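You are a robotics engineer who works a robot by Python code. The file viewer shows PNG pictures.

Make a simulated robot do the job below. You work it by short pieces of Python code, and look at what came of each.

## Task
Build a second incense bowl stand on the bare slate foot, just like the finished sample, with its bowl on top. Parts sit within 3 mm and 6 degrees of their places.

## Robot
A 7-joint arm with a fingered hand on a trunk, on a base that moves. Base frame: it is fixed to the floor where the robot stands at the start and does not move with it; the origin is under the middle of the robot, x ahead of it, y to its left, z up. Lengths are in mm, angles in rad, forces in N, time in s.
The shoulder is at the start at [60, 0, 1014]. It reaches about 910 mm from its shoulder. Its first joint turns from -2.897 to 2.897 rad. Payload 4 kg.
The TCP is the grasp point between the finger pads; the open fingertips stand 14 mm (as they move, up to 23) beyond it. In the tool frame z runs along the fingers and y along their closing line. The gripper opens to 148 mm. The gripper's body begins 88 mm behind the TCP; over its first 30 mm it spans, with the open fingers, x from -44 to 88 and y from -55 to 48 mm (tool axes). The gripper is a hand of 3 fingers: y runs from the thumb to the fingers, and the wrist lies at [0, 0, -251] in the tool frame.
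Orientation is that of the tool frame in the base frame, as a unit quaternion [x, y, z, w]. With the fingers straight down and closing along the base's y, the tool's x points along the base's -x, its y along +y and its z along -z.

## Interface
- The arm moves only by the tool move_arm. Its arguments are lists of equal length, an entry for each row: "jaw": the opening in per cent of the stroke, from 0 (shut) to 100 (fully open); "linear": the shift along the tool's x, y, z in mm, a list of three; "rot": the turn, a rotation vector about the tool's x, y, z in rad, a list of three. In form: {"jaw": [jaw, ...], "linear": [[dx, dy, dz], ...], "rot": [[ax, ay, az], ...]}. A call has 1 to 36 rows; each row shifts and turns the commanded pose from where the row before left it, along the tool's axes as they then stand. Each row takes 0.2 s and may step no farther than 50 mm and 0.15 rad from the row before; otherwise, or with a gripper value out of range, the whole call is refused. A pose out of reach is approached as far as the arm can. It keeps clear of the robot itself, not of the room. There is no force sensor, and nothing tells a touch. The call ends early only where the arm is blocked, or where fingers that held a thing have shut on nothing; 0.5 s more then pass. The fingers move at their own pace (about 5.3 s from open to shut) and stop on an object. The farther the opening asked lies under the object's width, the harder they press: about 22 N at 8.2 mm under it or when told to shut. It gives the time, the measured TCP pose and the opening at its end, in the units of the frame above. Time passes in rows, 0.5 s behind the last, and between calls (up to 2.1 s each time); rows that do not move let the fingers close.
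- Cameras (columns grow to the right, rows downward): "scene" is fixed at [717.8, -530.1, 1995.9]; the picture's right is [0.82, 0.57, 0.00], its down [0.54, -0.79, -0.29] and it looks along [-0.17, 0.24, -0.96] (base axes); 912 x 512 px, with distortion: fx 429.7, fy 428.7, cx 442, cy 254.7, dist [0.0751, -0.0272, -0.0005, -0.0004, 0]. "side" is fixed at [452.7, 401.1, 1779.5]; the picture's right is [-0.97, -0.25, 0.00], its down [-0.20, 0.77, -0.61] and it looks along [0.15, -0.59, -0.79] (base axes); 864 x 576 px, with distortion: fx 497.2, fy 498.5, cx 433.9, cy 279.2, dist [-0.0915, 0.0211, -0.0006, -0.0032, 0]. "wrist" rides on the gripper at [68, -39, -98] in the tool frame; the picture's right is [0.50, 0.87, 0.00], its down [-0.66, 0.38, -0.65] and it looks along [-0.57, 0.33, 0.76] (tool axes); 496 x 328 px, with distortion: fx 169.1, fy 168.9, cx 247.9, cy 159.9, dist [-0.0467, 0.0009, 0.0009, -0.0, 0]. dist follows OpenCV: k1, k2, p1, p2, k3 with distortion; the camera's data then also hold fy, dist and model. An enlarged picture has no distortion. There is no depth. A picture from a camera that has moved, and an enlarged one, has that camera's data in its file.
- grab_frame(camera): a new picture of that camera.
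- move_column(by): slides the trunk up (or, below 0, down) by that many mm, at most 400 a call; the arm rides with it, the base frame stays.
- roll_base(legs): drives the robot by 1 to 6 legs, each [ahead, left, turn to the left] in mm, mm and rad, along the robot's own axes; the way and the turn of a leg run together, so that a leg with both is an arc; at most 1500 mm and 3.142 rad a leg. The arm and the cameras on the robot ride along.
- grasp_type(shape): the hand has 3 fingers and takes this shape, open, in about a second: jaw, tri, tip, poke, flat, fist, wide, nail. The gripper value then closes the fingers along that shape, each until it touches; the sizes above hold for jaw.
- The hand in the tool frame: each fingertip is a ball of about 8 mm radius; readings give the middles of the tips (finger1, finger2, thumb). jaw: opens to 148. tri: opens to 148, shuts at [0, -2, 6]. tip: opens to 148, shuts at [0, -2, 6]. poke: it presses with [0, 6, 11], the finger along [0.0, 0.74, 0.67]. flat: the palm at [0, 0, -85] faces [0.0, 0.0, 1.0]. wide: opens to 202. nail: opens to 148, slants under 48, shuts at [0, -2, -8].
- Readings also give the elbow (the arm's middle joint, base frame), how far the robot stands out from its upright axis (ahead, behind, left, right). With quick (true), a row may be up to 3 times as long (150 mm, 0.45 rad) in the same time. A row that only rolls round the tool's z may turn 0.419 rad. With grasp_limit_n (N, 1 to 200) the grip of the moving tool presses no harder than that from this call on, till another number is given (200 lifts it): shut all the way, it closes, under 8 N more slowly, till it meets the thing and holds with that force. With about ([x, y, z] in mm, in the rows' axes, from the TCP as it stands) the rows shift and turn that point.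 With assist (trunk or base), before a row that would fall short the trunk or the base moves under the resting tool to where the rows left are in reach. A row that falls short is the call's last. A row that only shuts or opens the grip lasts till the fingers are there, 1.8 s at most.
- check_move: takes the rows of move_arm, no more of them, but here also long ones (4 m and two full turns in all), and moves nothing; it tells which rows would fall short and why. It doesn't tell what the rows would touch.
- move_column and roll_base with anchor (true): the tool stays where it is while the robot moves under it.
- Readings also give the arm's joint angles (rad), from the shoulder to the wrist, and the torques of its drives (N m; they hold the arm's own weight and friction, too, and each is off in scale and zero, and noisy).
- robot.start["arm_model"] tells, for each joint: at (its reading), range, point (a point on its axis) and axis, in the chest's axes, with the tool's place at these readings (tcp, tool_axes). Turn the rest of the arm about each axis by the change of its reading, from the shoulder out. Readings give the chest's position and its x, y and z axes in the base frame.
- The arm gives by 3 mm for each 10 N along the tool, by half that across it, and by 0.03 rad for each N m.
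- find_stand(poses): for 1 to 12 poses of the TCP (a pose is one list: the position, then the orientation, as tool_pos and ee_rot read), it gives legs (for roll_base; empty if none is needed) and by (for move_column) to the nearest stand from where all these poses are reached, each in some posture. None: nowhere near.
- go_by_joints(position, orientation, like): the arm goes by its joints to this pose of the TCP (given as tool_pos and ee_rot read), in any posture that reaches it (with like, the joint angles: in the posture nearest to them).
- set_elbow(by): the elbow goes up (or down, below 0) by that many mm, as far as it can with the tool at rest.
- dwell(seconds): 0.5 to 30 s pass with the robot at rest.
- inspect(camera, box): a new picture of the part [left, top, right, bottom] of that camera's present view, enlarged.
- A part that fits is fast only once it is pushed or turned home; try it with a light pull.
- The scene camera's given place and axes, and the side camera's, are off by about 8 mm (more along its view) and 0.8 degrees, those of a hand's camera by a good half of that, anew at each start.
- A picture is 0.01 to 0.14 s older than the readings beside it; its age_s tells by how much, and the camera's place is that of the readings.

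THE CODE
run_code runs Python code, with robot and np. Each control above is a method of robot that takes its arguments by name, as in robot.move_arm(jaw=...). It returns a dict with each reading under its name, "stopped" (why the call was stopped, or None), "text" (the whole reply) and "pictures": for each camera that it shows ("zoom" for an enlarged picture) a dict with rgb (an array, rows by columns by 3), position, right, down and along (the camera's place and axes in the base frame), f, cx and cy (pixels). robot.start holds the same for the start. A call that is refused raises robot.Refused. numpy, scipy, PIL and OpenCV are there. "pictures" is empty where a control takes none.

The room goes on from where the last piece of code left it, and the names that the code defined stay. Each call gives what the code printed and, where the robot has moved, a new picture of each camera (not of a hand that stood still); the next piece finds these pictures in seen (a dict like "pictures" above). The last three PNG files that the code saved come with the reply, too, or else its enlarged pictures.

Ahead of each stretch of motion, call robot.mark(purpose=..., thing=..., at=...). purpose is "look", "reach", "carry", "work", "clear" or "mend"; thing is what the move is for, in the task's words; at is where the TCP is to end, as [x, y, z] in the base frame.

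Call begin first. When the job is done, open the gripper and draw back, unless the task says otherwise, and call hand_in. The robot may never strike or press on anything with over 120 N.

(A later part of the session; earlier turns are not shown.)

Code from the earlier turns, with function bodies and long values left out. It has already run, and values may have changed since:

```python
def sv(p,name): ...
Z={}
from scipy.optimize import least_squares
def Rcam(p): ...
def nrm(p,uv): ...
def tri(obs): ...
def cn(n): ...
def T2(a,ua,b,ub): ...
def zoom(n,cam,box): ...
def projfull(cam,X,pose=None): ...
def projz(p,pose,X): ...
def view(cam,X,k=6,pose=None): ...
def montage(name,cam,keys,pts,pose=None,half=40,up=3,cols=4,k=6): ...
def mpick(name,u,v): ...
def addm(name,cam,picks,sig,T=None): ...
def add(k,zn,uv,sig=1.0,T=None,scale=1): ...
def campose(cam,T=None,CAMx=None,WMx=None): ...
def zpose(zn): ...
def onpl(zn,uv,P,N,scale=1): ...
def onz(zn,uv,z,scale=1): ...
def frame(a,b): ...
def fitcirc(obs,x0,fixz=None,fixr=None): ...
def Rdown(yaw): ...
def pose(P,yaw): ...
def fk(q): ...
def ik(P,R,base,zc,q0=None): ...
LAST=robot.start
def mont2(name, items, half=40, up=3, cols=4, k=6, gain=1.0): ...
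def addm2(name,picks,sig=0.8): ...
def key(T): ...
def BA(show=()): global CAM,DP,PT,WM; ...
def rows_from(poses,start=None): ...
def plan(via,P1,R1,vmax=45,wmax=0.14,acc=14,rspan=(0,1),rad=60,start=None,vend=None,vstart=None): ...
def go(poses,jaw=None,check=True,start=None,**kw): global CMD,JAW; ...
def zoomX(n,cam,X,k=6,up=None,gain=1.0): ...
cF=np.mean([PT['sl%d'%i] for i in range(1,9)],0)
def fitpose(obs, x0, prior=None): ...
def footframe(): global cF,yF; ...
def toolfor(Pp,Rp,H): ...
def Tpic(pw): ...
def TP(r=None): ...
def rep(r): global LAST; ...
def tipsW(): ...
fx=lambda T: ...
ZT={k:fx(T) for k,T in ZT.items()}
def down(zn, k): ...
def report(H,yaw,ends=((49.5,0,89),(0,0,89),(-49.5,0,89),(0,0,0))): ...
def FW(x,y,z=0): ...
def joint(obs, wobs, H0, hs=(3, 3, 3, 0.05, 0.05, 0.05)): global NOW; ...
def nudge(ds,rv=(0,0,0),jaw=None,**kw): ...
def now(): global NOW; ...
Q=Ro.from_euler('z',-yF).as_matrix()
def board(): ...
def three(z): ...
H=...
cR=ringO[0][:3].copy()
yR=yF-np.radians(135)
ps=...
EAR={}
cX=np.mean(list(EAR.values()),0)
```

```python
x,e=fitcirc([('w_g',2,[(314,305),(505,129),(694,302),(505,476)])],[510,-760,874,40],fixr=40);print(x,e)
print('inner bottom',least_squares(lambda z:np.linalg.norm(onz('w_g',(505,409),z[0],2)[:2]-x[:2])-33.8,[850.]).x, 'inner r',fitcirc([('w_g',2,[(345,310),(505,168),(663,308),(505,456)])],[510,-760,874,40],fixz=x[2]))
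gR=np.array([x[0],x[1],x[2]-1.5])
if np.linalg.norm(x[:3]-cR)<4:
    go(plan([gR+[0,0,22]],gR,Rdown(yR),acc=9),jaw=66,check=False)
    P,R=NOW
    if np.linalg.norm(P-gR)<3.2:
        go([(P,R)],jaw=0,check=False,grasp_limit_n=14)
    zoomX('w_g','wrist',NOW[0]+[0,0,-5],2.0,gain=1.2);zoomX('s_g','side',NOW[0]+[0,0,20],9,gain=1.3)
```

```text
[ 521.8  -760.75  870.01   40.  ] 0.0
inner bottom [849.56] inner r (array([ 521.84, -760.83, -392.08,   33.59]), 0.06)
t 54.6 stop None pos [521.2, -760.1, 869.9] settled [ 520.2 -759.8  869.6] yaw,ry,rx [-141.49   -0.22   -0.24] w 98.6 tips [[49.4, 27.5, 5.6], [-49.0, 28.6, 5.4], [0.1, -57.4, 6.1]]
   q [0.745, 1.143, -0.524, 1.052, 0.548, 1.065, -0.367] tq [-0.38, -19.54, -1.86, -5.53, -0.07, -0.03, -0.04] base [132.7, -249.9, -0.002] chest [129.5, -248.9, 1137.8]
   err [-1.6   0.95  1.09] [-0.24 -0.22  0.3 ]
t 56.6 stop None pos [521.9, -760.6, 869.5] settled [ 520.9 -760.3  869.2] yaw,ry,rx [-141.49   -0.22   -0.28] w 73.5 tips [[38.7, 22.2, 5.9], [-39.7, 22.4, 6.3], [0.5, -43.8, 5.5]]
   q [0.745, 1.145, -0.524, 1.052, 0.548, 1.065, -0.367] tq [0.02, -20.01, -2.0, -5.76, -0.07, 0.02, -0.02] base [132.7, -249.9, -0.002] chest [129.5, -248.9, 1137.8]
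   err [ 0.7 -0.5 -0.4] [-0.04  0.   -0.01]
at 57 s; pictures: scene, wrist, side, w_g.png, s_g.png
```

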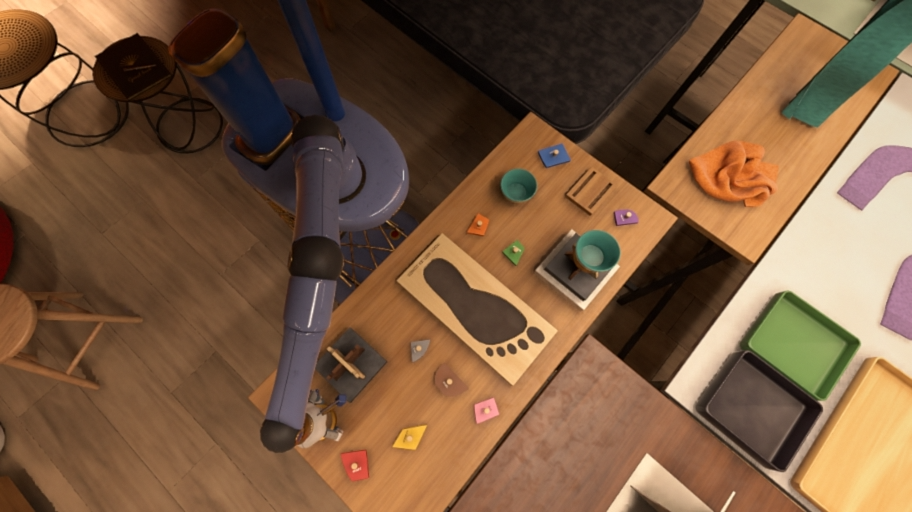

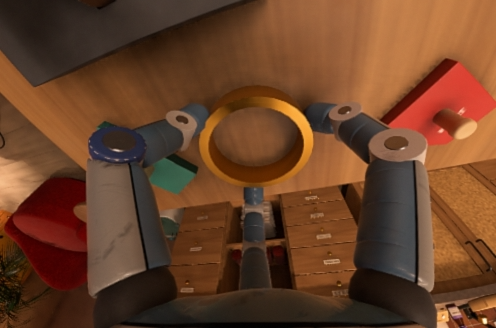

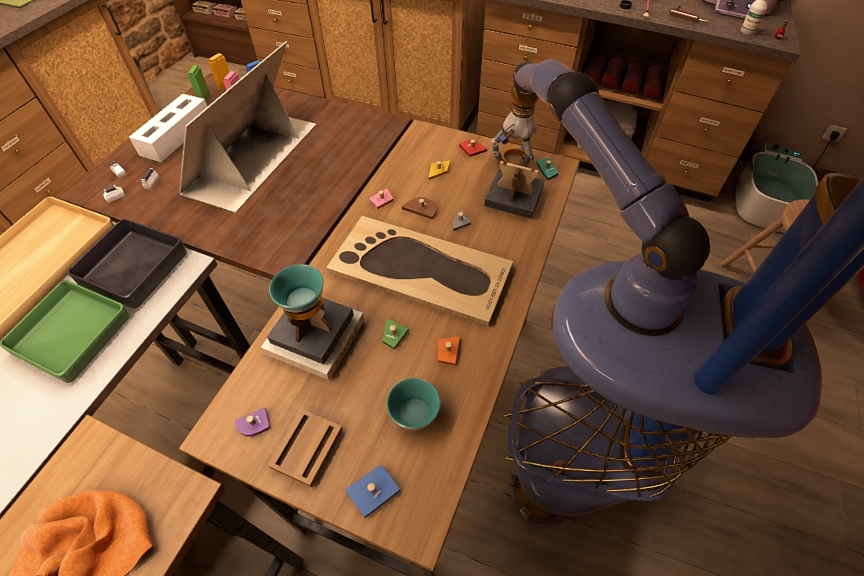

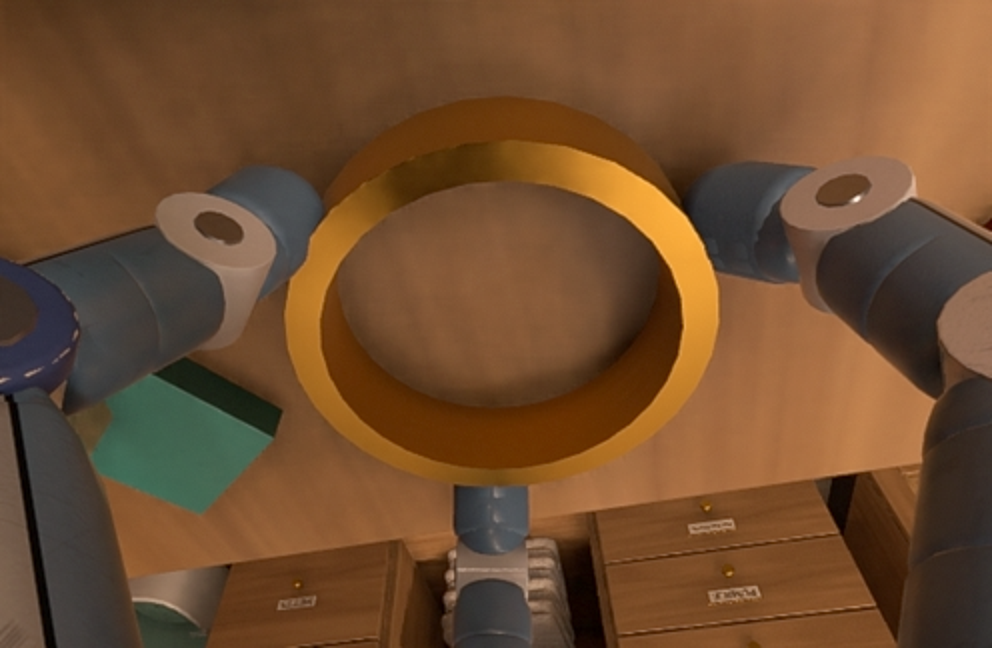

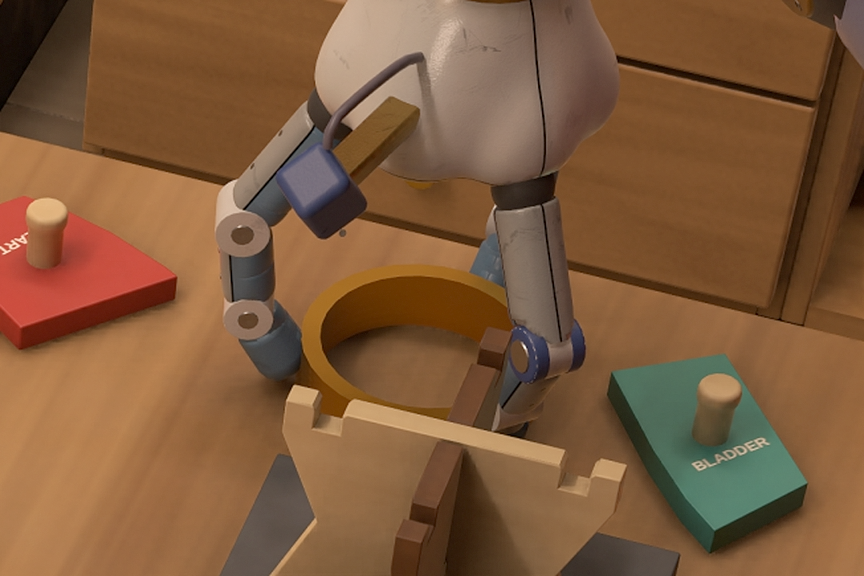

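```python
x,e=fitcirc([('w_g',2,[(285,320),(505,139),(720,312),(500,487)])],[510,-760,874,40],fixr=40);print(x,e)
P,R=NOW;HR=(R.T@(x[:3]-P),R.T@Rdown(yR));print(HR[0])
Pt,Rt=toolfor(cX+[0,0,20+11],Rdown(yR),HR)
robot.mark(purpose='carry',thing='ring',at=[float(v) for v in Pt-[0,0,19]])
ps=plan([[P[0],P[1],1005],Pt+[0,0,20]],Pt,Rt,rad=60,acc=10,vmax=40,vstart=6,vend=5)
print(np.array([p for p,_ in ps]))
go(ps,check=False)
def three2():
    zoomX('w_h','wrist',cX+[0,0,10],2.0,gain=1.4);zoomX('s_h','side',cX+[0,0,8],12,gain=1.4);zoomX('c_h','scene',cX+[0,0,10],9,gain=1.3)
three2()
```

```text
[ 521.81 -761.39  870.11   40.  ] 0.03
[ 0.03  1.43 -0.9 ]
[[ 520.9  -760.3   875.05]
 [ 520.9  -760.3   890.67]
 [ 520.9  -760.3   916.04]
 [ 520.87 -760.13  951.17]
 [ 518.94 -747.78  987.41]
 [ 513.63 -713.97 1004.17]
 [ 507.59 -675.44 1005.01]
 [ 502.31 -641.72 1004.22]
 [ 498.58 -617.93 1000.65]
 [ 497.5  -611.05  989.9 ]
 [ 497.5  -611.05  985.02]]
t 59.3 stop None pos [498.0, -612.2, 985.8] settled [ 497.  -611.9  985.5] yaw,ry,rx [-141.54   -0.33   -0.24] w 73.5 tips [[38.7, 22.2, 5.9], [-39.7, 22.4, 6.3], [0.5, -43.8, 5.5]]
   q [0.379, 0.614, -0.66, 1.726, 0.45, 0.951, -0.318] tq [-0.07, -13.65, -1.78, -6.7, -0.06, 0.09, 0.03] base [132.7, -250.0, -0.002] chest [129.7, -248.9, 1137.5]
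   err [-0.5  -0.85  0.48] [ 0.04 -0.11 -0.05]
at 59 s; pictures: scene, wrist, side, w_h.png, s_h.png, c_h.png
```

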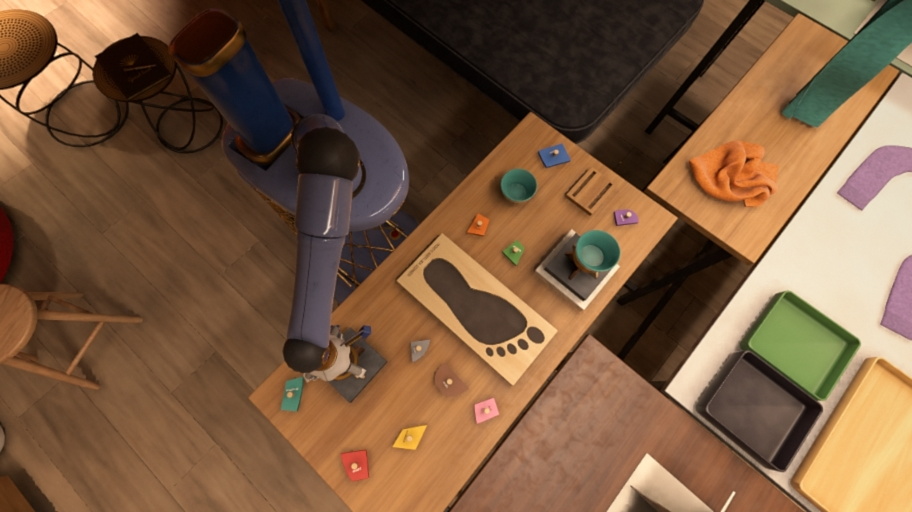

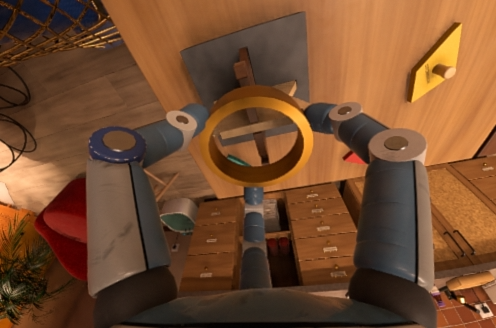

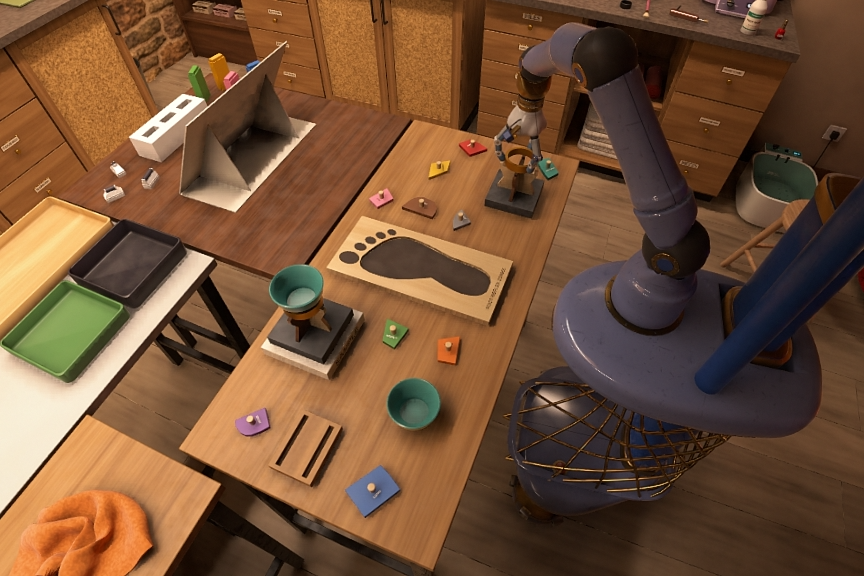

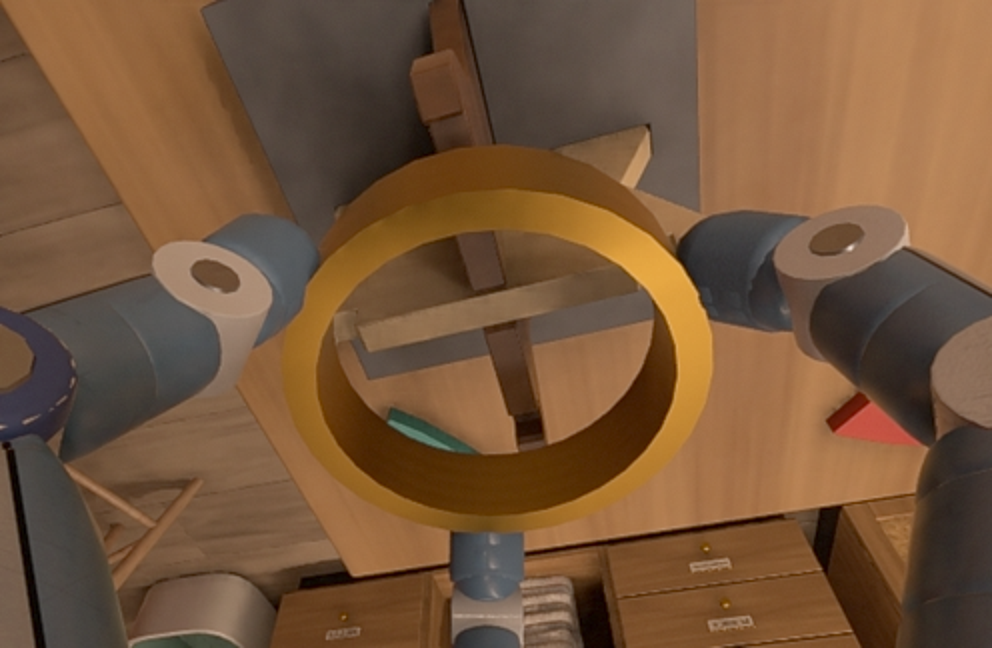

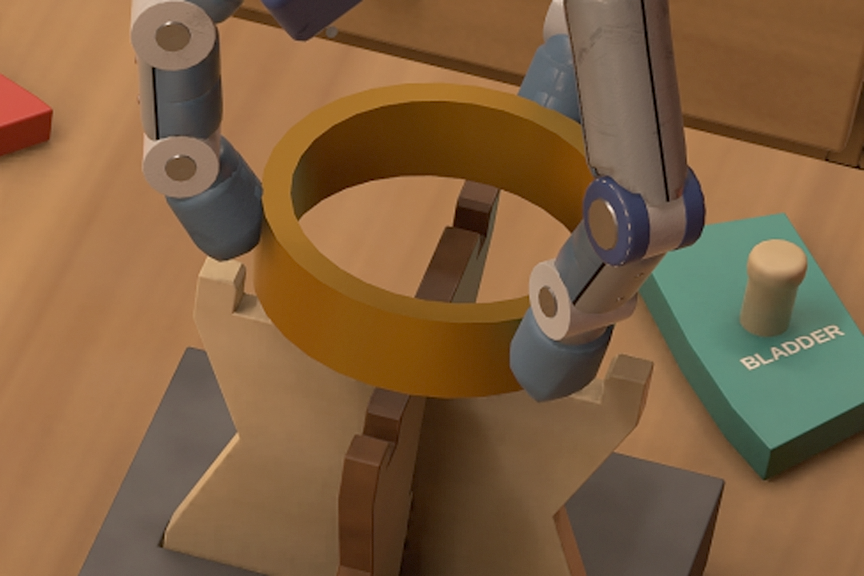

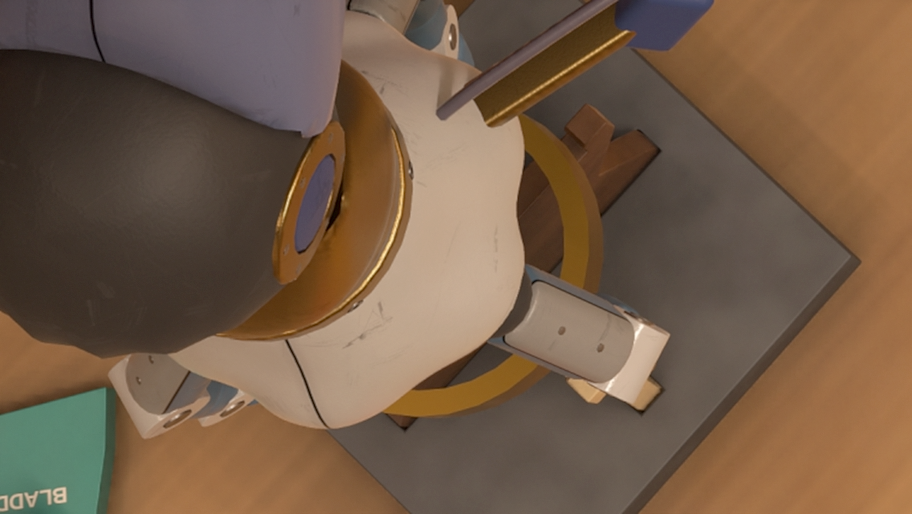

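```python
def ringfit(obs,x0,ts=0.02):
    # obs: (zoom, scale, radius, depth below top, pixels)
    def res(x):
        N=np.array([x[3],x[4],1.]);N/=np.linalg.norm(N)
        return np.r_[[np.linalg.norm(onpl(zn,uv,x[:3]-dz*N,N,sc)-x[:3]+dz*N)-r for zn,sc,r,dz,pts in obs for uv in pts],x[3:]/ts*0.2]
    s=least_squares(res,np.r_[x0,0,0]);print('centre vs cross',Q@(s.x[:3]-cX),'tilt',np.degrees(Q[:2,:2]@s.x[3:]),'res',s.fun[:-2]);return s.x
joint([],[('w_h',2,EAR['py'],(436,92)),('w_h',2,PT['ftC'],(200,9)),('w_h',2,PT['ftB'],(366,380)),('w_h',2,PT['sl7'],(651,123))],H);ZT['w_h']=NOW
ow=[('w_h',2,40,0,[(281,365),(500,188),(714,358),(497,533)]),('w_h',2,33.65,0,[(316,378),(500,230),(678,372),(497,515)]),('w_h',2,40,20,[(497,144)]),('w_h',2,33.65,20,[(492,455)])]
os_=[('s_h',1,40,0,[(262,188),(430,83),(465,322)]),('s_h',1,33.65,0,[(291,192),(432,100),(465,303)]),('s_h',1,40,20,[(455,397)]),('s_h',1,33.65,20,[(425,175)]),
     ('c_h',1,40,0,[(590,240),(430,417)]),('c_h',1,33.65,0,[(563,240),(430,389)])]
ringfit(ow,cX+[0,0,31]);ringfit(os_,cX+[0,0,31]);xr=ringfit(ow+os_,cX+[0,0,31])
```

```text
tool [ 496.46 -611.88  985.75] corr [-1.04  0.17  0.1 ] in hand [33.35 -5.46  3.82] [ -0.88 -26.35  -1.49]
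  res [-0.51  0.76 -0.39 -0.44  0.93 -0.01 -0.38 -0.56]
centre vs cross [-0.94 -1.12 31.59] tilt [-0.17 -0.25] res [ 0.07  0.03  0.06 -0.2   0.09 -0.12  0.11 -0.18 -0.01  0.34]
centre vs cross [-1.17 -0.8  31.92] tilt [ 0.65 -0.04] res [-0.21 -0.33 -0.1  -0.02  0.15  0.15 -0.09  0.16  0.33  0.25 -0.12 -0.16]
centre vs cross [-1.02 -0.94 31.77] tilt [-0.2  -0.33] res [-0.11 -0.02  0.08 -0.2  -0.08 -0.16  0.15 -0.18 -0.12  0.4  -0.27 -0.36 -0.1  -0.07  0.12  0.14 -0.09  0.15  0.41  0.04 -0.06 -0.36]
at 59 s; pictures: none, as the robot has not moved
```

```python
nudge([(0.5,0.6,-3),(0.8,0.9,-6.5),(0.8,0.9,-9)]);three2()
```

```text
t 60.2 stop None pos [500.3, -609.8, 976.1] settled [ 499.3 -609.5  975.8] yaw,ry,rx [-141.46   -0.16   -0.3 ] w 73.5 tips [[39.2, 23.5, 6.1], [-39.7, 22.4, 6.3], [0.5, -43.8, 5.5]]
   q [0.38, 0.63, -0.649, 1.735, 0.461, 0.93, -0.319] tq [-0.17, -14.65, -1.93, -6.09, -0.04, -0.05, -0.02] base [132.7, -249.9, -0.002] chest [129.8, -248.9, 1137.5]
   err [ 1.94  1.58 -0.95] [-0.09  0.17  0.05]
at 60 s; pictures: scene, wrist, side, w_h.png, s_h.png, c_h.png
```

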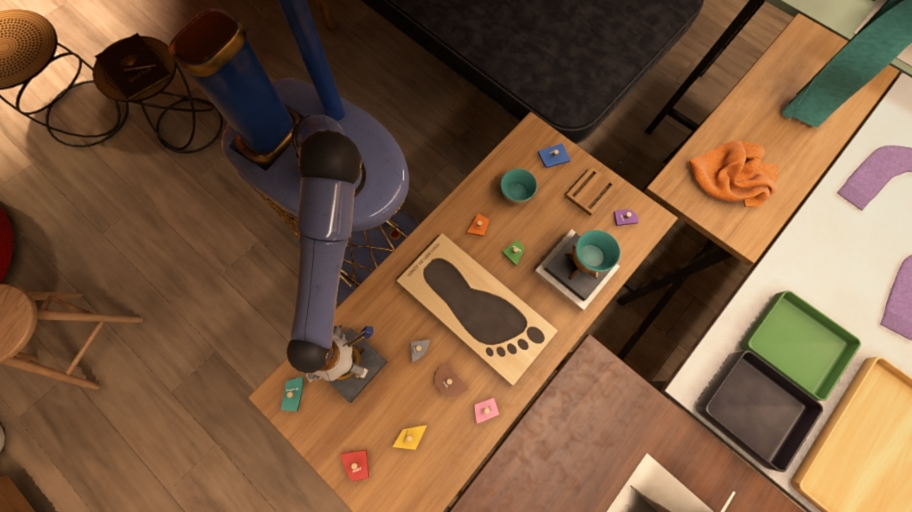

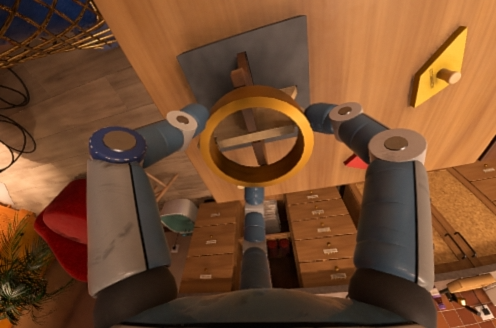

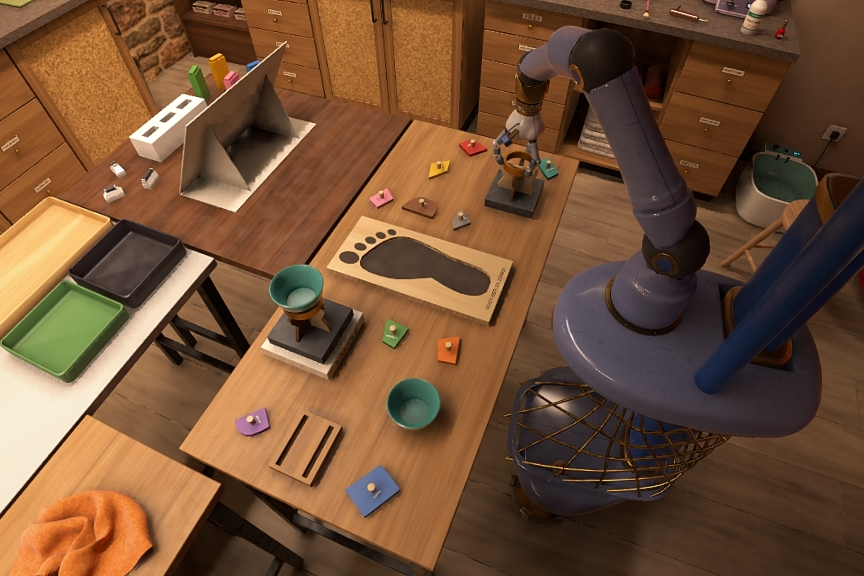

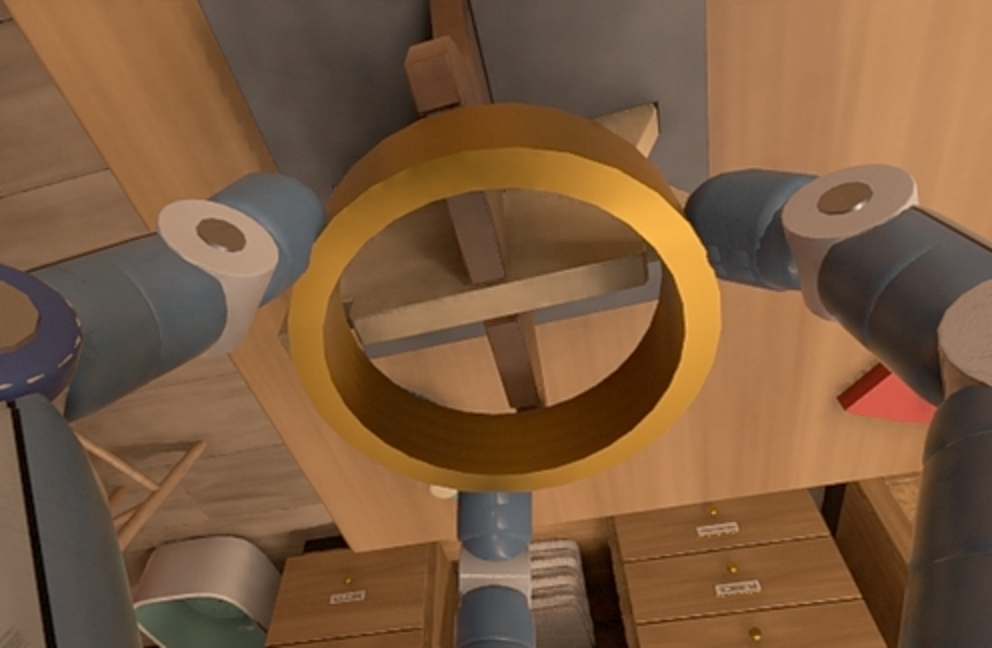

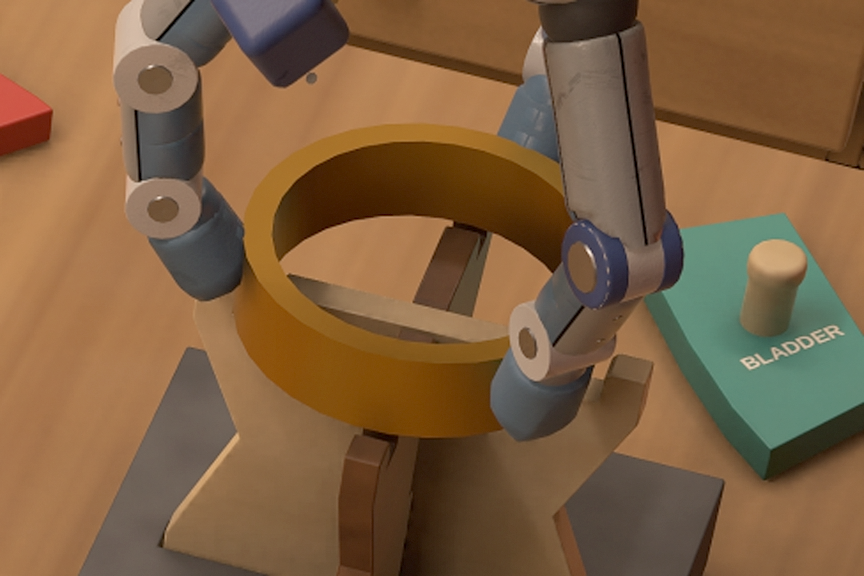

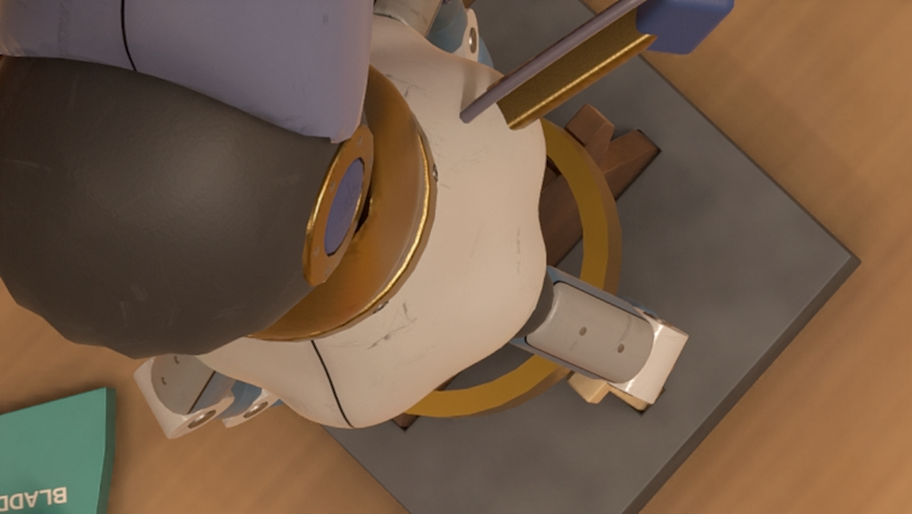

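```python
joint([],[('w_h',2,EAR['py'],(432,80)),('w_h',2,PT['sl7'],(659,99)),('w_h',2,cX,(495,302))],H);ZT['w_h']=NOW
ow=[('w_h',2,40,0,[(288,325),(507,146),(722,317),(504,492)]),('w_h',2,33.65,0,[(323,337),(507,189),(686,331),(504,474)]),('w_h',2,40,20,[(504,103)]),('w_h',2,33.65,20,[(499,414)])]
os_=[('s_h',1,40,0,[(243,229),(411,123),(446,362)]),('s_h',1,33.65,0,[(273,233),(413,141),(446,343)]),('s_h',1,40,20,[(436,437)]),('s_h',1,33.65,20,[(406,215)]),
     ('c_h',1,40,0,[(608,240),(448,417)]),('c_h',1,33.65,0,[(582,240),(448,389)])]
ringfit(ow,cX+[0,0,22]);ringfit(os_,cX+[0,0,22]);xr=ringfit(ow+os_,cX+[0,0,22]);d=Q@(xr[:3]-cX)
if np.abs(d[:2]).max()<2.5:
    nudge([(-d[0]*.75,-d[1]*.75,z) for z in (0,-0.8,-2,-4)]);three2()
```

```text
tool [ 498.63 -610.08  975.64] corr [-1.17 -0.43 -0.31] in hand [33.35 -5.46  3.82] [ -0.88 -26.35  -1.49]
  res [-0.4   1.26 -0.07 -0.15 -0.07 -1.21]
centre vs cross [ 1.26  0.69 21.25] tilt [-0.16 -0.13] res [ 0.1   0.13  0.08 -0.24  0.12 -0.17  0.15 -0.19 -0.1   0.37]
centre vs cross [ 1.04  1.41 22.19] tilt [ 0.14 -0.37] res [ 0.07 -0.11 -0.16  0.02  0.01  0.07  0.1   0.11  0.1   0.21 -0.17 -0.25]
centre vs cross [ 1.19  1.08 21.87] tilt [-0.28 -0.48] res [-0.27  0.09 -0.05 -0.31 -0.22 -0.17  0.06 -0.29 -0.33  0.49  0.01 -0.1  -0.21 -0.04  0.02  0.02  0.07  0.11  0.22 -0.13 -0.05 -0.6 ]
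t 61.3 stop None pos [499.0, -612.0, 972.3] settled [ 498.  -611.7  972. ] yaw,ry,rx [-141.4    -0.1    -0.35] w 73.5 tips [[39.2, 23.5, 6.1], [-39.7, 22.4, 6.3], [0.5, -43.8, 5.5]]
   q [0.387, 0.635, -0.646, 1.738, 0.466, 0.922, -0.328] tq [0.09, -14.25, -1.9, -6.16, 0.0, -0.02, -0.05] base [132.7, -249.9, -0.002] chest [129.7, -248.9, 1137.5]
   err [ 0.36 -0.92  0.36] [-0.06  0.05  0.05]
at 61 s; pictures: scene, wrist, side, w_h.png, s_h.png, c_h.png
```

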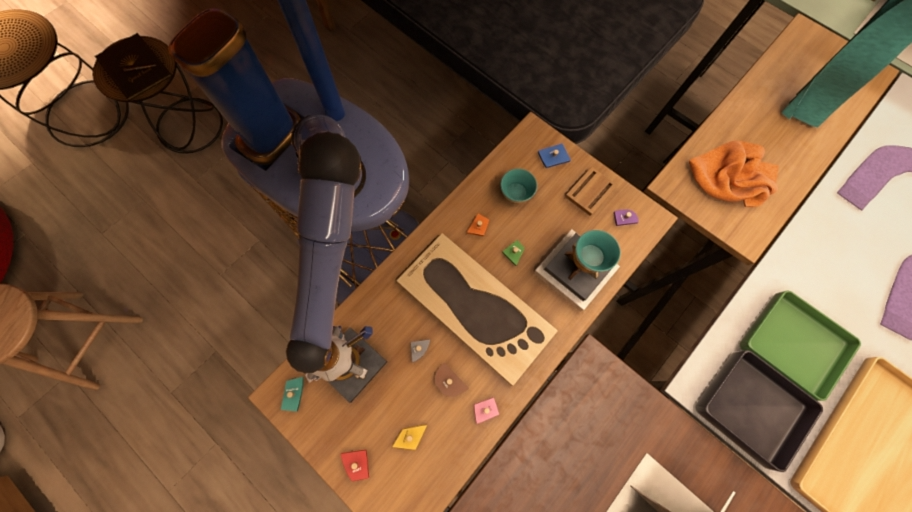

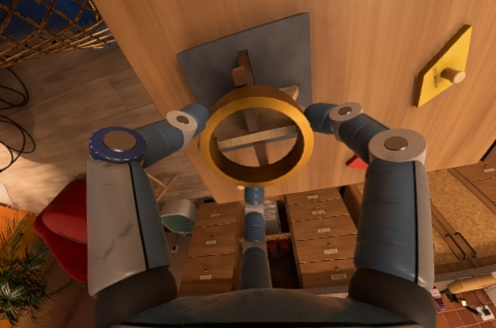

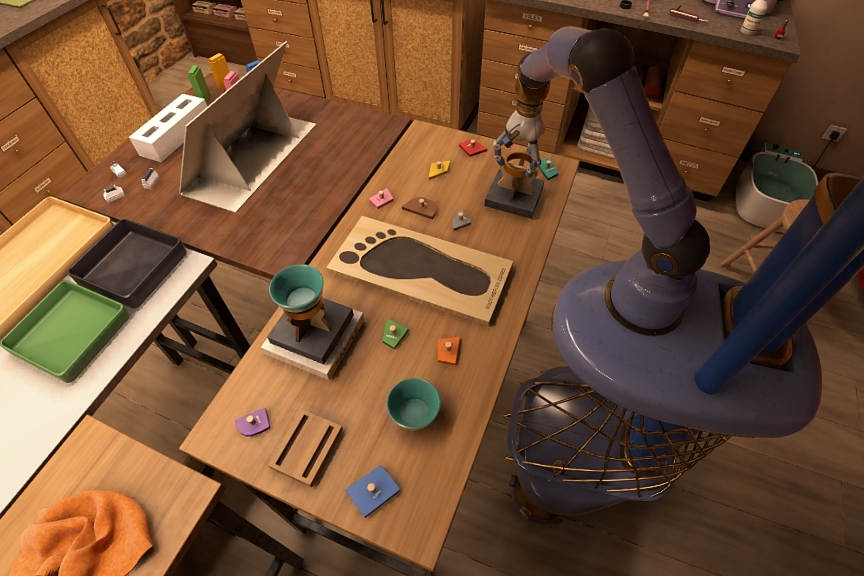

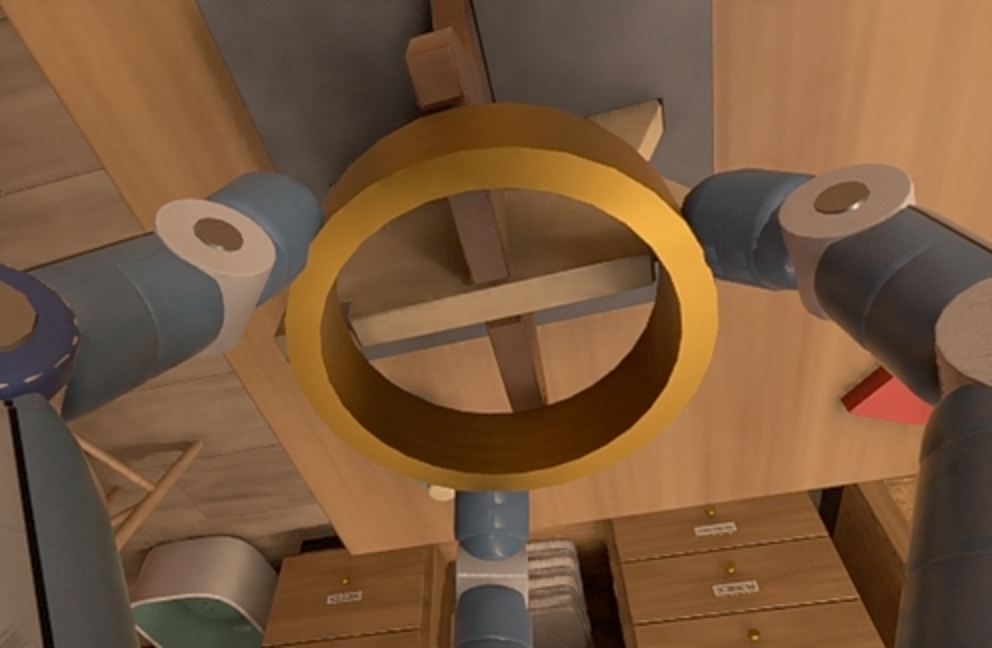

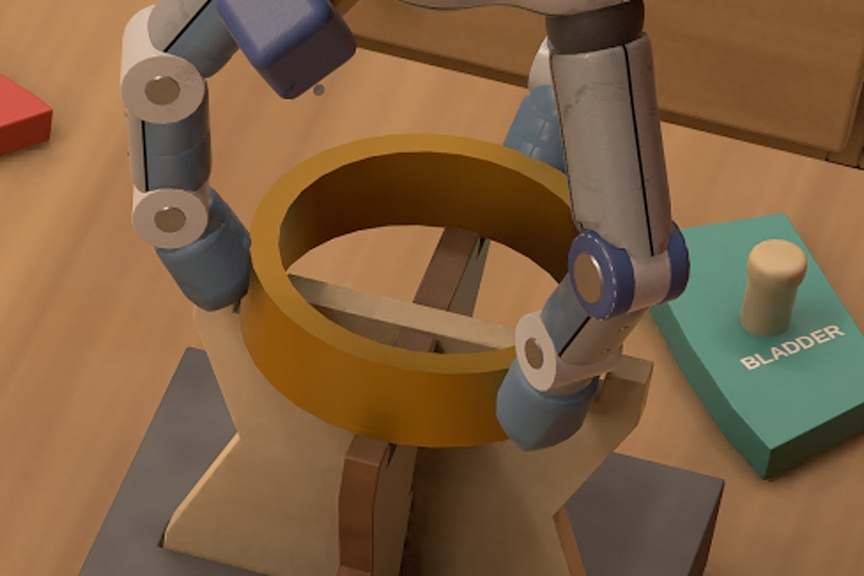

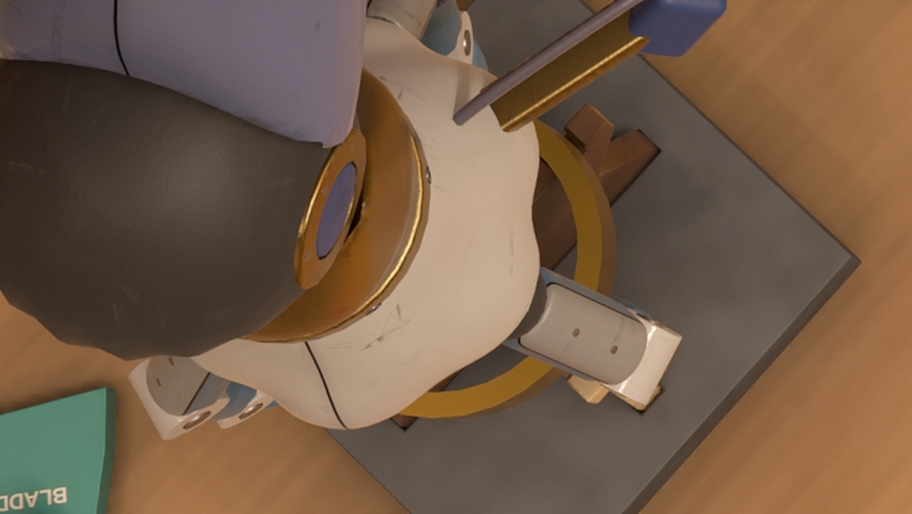

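```python
os_=[('s_h',1,40,0,[(250,239),(418,133),(453,372)]),('s_h',1,33.65,0,[(279,243),(420,151),(453,353)]),('s_h',1,40,20,[(443,447)]),('s_h',1,33.65,20,[(413,225)]),
     ('c_h',1,40,0,[(602,240),(442,418)]),('c_h',1,33.65,0,[(576,240),(442,391)])]
xr=ringfit(os_,cX+[0,0,18]);d=Q@(xr[:3]-cX)
robot.mark(purpose='work',thing='ring',at=[float(v) for v in NOW[0]+[0,0,-6]])
nudge([(-d[0]*.4,-d[1]*.4,z) for z in (-3,-6,-8.5,-9.5)]);three2()
```

```text
centre vs cross [-0.36 -0.19 18.67] tilt [ 0.06 -0.36] res [-0.01 -0.06 -0.19  0.14  0.06  0.04  0.19  0.04  0.08  0.09 -0.2  -0.15]
t 62.3 stop None pos [500.2, -610.8, 965.9] settled [ 499.2 -610.5  965.6] yaw,ry,rx [-141.49   -0.32   -0.34] w 73.5 tips [[39.2, 23.5, 6.1], [-39.7, 22.4, 6.3], [0.5, -43.8, 5.5]]
   q [0.393, 0.646, -0.635, 1.744, 0.475, 0.902, -0.332] tq [-0.32, -10.57, -0.36, -3.42, 0.02, -0.07, -0.04] base [132.7, -249.9, -0.002] chest [129.4, -248.5, 1137.7]
   err [1.05 1.14 3.1 ] [ 0.01 -0.21 -0.09]
at 62 s; pictures: scene, wrist, side, w_h.png, s_h.png, c_h.png
```

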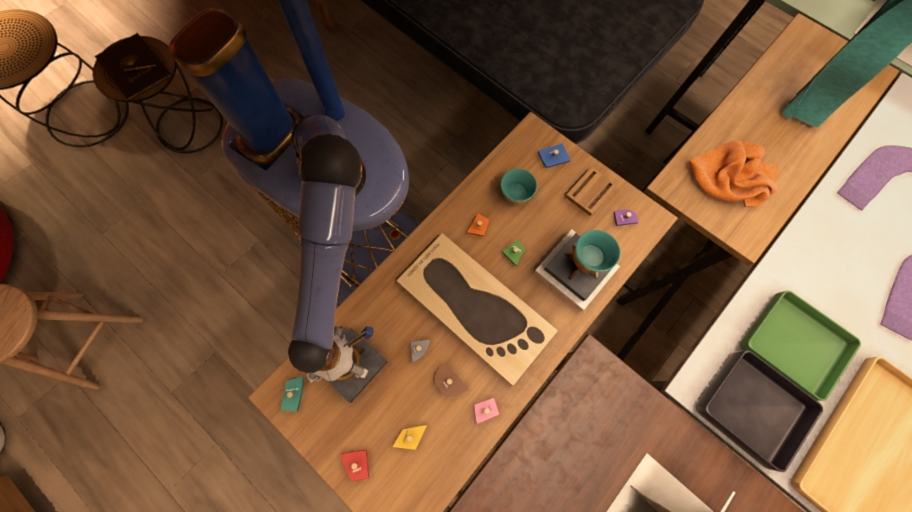

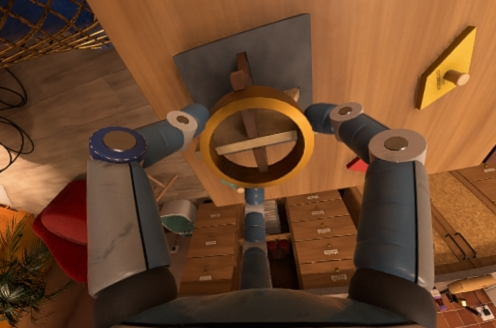

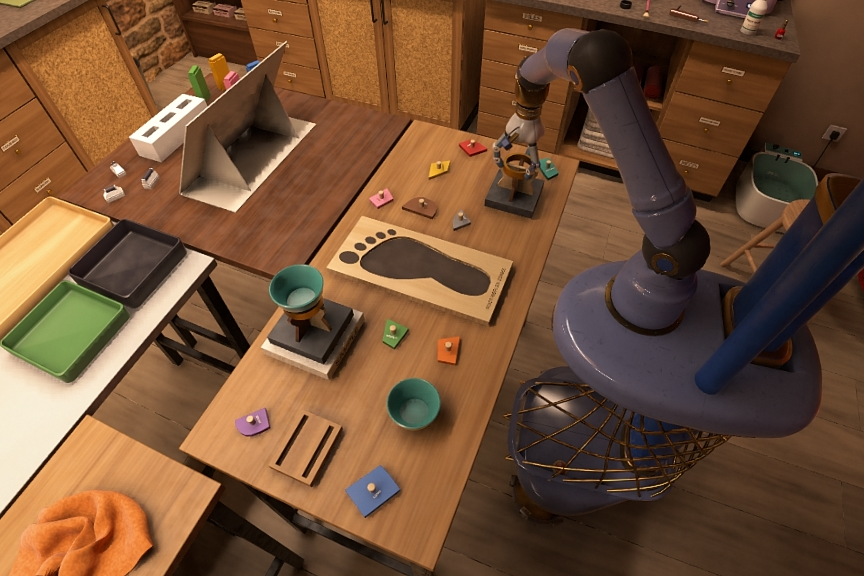

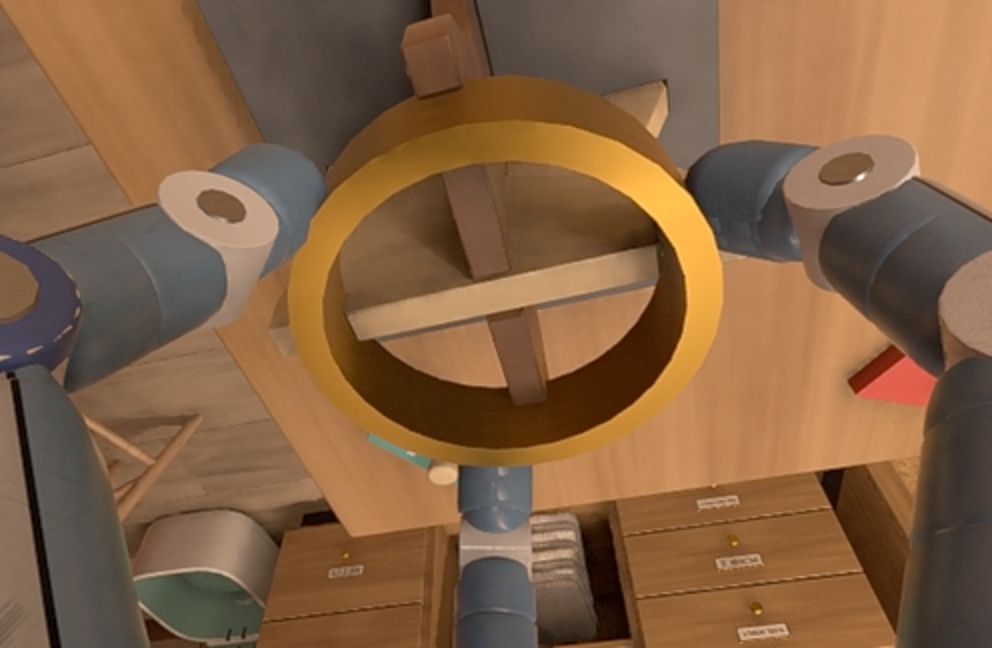

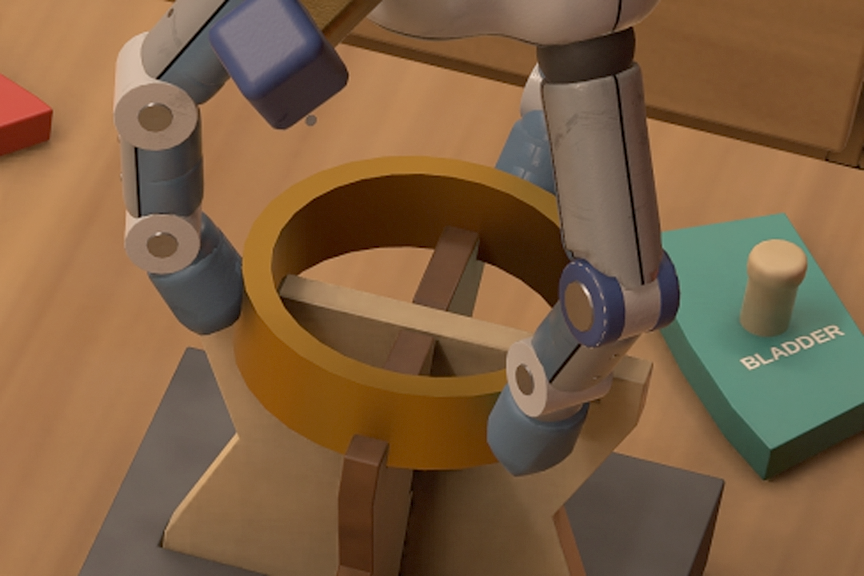

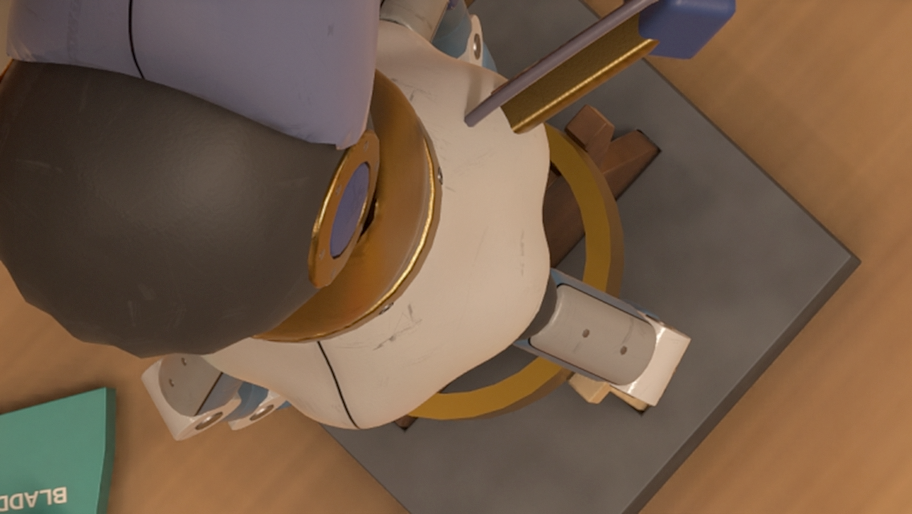

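```python
os_=[('s_h',1,40,0,[(242,262),(410,156),(445,395)]),('s_h',1,33.65,0,[(272,266),(412,174),(445,376)]),('s_h',1,40,20,[(435,470)]),('s_h',1,33.65,20,[(405,247)]),
     ('c_h',1,40,0,[(610,242),(450,419)]),('c_h',1,33.65,0,[(584,242),(450,393)])]
xr=ringfit(os_,cX+[0,0,12])
xb,e=fitcirc([('c_bowl',1,[(269,228),(450,67),(642,243),(460,405)]),('s_bowl',1,[(194,310),(390,127),(579,305),(385,492)])],[600,50,900,50]);print(xb,e);cB=xb[:3]
if xr[2]-cX[2]<13.5:
    robot.mark(purpose='clear',thing='ring',at=[float(v) for v in NOW[0]+[0,0,50]])
    nudge([(0,0,2.6),(0,0,2.6)],jaw=[0,64])
    gB=cB+[0,0,-7]
    robot.mark(purpose='reach',thing='bowl',at=[float(v) for v in gB])
    P,R=NOW
    ps=plan([P+[0,0,62],[cB[0]-2,cB[1]-12,995]],cB+[0,0,35],Rdown(yR),rad=45,vstart=10,vend=8)
    print(np.array([p for p,_ in ps])[[0,1,2,3,-5,-4,-3,-2,-1]])
    c=robot.check_move(jaw=[81.]*len(ps),linear=rows_from(ps)[0],rot=rows_from(ps)[1]);print(len(ps),c['text'])
    if c['text'].startswith('every row') and LAST['gripper_width']>88:
        go(ps,jaw=81,check=False)
        zoomX('w_i','wrist',cB,1.8,gain=1.2);zoomX('s_h','side',cX+[0,0,-10],11,gain=1.4);zoomX('c_h','scene',cX+[0,0,0],9,gain=1.3)
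```

```text
centre vs cross [ 0.49  0.27 12.56] tilt [ 0.08 -0.28] res [ 0.11 -0.11 -0.26  0.01  0.02 -0.02  0.34  0.13  0.1  -0.01 -0.21 -0.04]
[591.67  42.37 899.87  51.01] 0.16
t 63.8 stop None pos [498.1, -612.5, 966.9] settled [ 497.1 -612.2  966.6] yaw,ry,rx [-141.47   -0.19   -0.21] w 93.7 tips [[47.7, 29.6, 5.5], [-48.2, 28.4, 6.7], [-0.1, -54.6, 6.2]]
   q [0.394, 0.646, -0.635, 1.742, 0.473, 0.906, -0.333] tq [-0.13, -13.37, -1.67, -5.63, -0.06, 0.03, -0.02] base [132.7, -250.0, -0.002] chest [129.7, -248.8, 1137.5]
   err [-2.1 -1.7 -1.6] [0.13 0.13 0.01]
[[ 497.1  -612.2   976.35]
 [ 497.11 -612.12  999.74]
 [ 500.38 -589.44 1024.87]
 [ 506.61 -546.16 1025.15]
 [ 581.57  -25.86  997.94]
 [ 587.7    16.58  990.42]
 [ 590.71   36.65  963.54]
 [ 591.41   40.85  942.52]
 [ 591.67   42.37  934.87]]
20 every row is in reach
fingertips at the last pose, as now bent (base frame): [[649.0, 51.0, 928.0], [573.0, -8.0, 928.0], [560.0, 87.0, 928.0]]
t 68.2 stop None pos [594.7, 43.9, 934.8] settled [593.7  44.2 934.5] yaw,ry,rx [-141.55   -0.15    0.04] w 116.2 tips [[58.5, 33.9, 6.2], [-58.7, 34.2, 5.8], [0.0, -68.4, 5.8]]
   q [-0.911, 0.703, -0.391, 1.655, 0.333, 0.848, 1.281] tq [0.1, -15.46, -0.55, -5.48, 0.0, -0.08, -0.06] base [132.7, -250.0, -0.002] chest [131.0, -249.4, 1137.3]
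   err [ 2.03  1.83 -0.37] [ 0.04 -0.15  0.24]
at 68 s; pictures: scene, wrist, side, w_i.png, s_h.png, c_h.png
```

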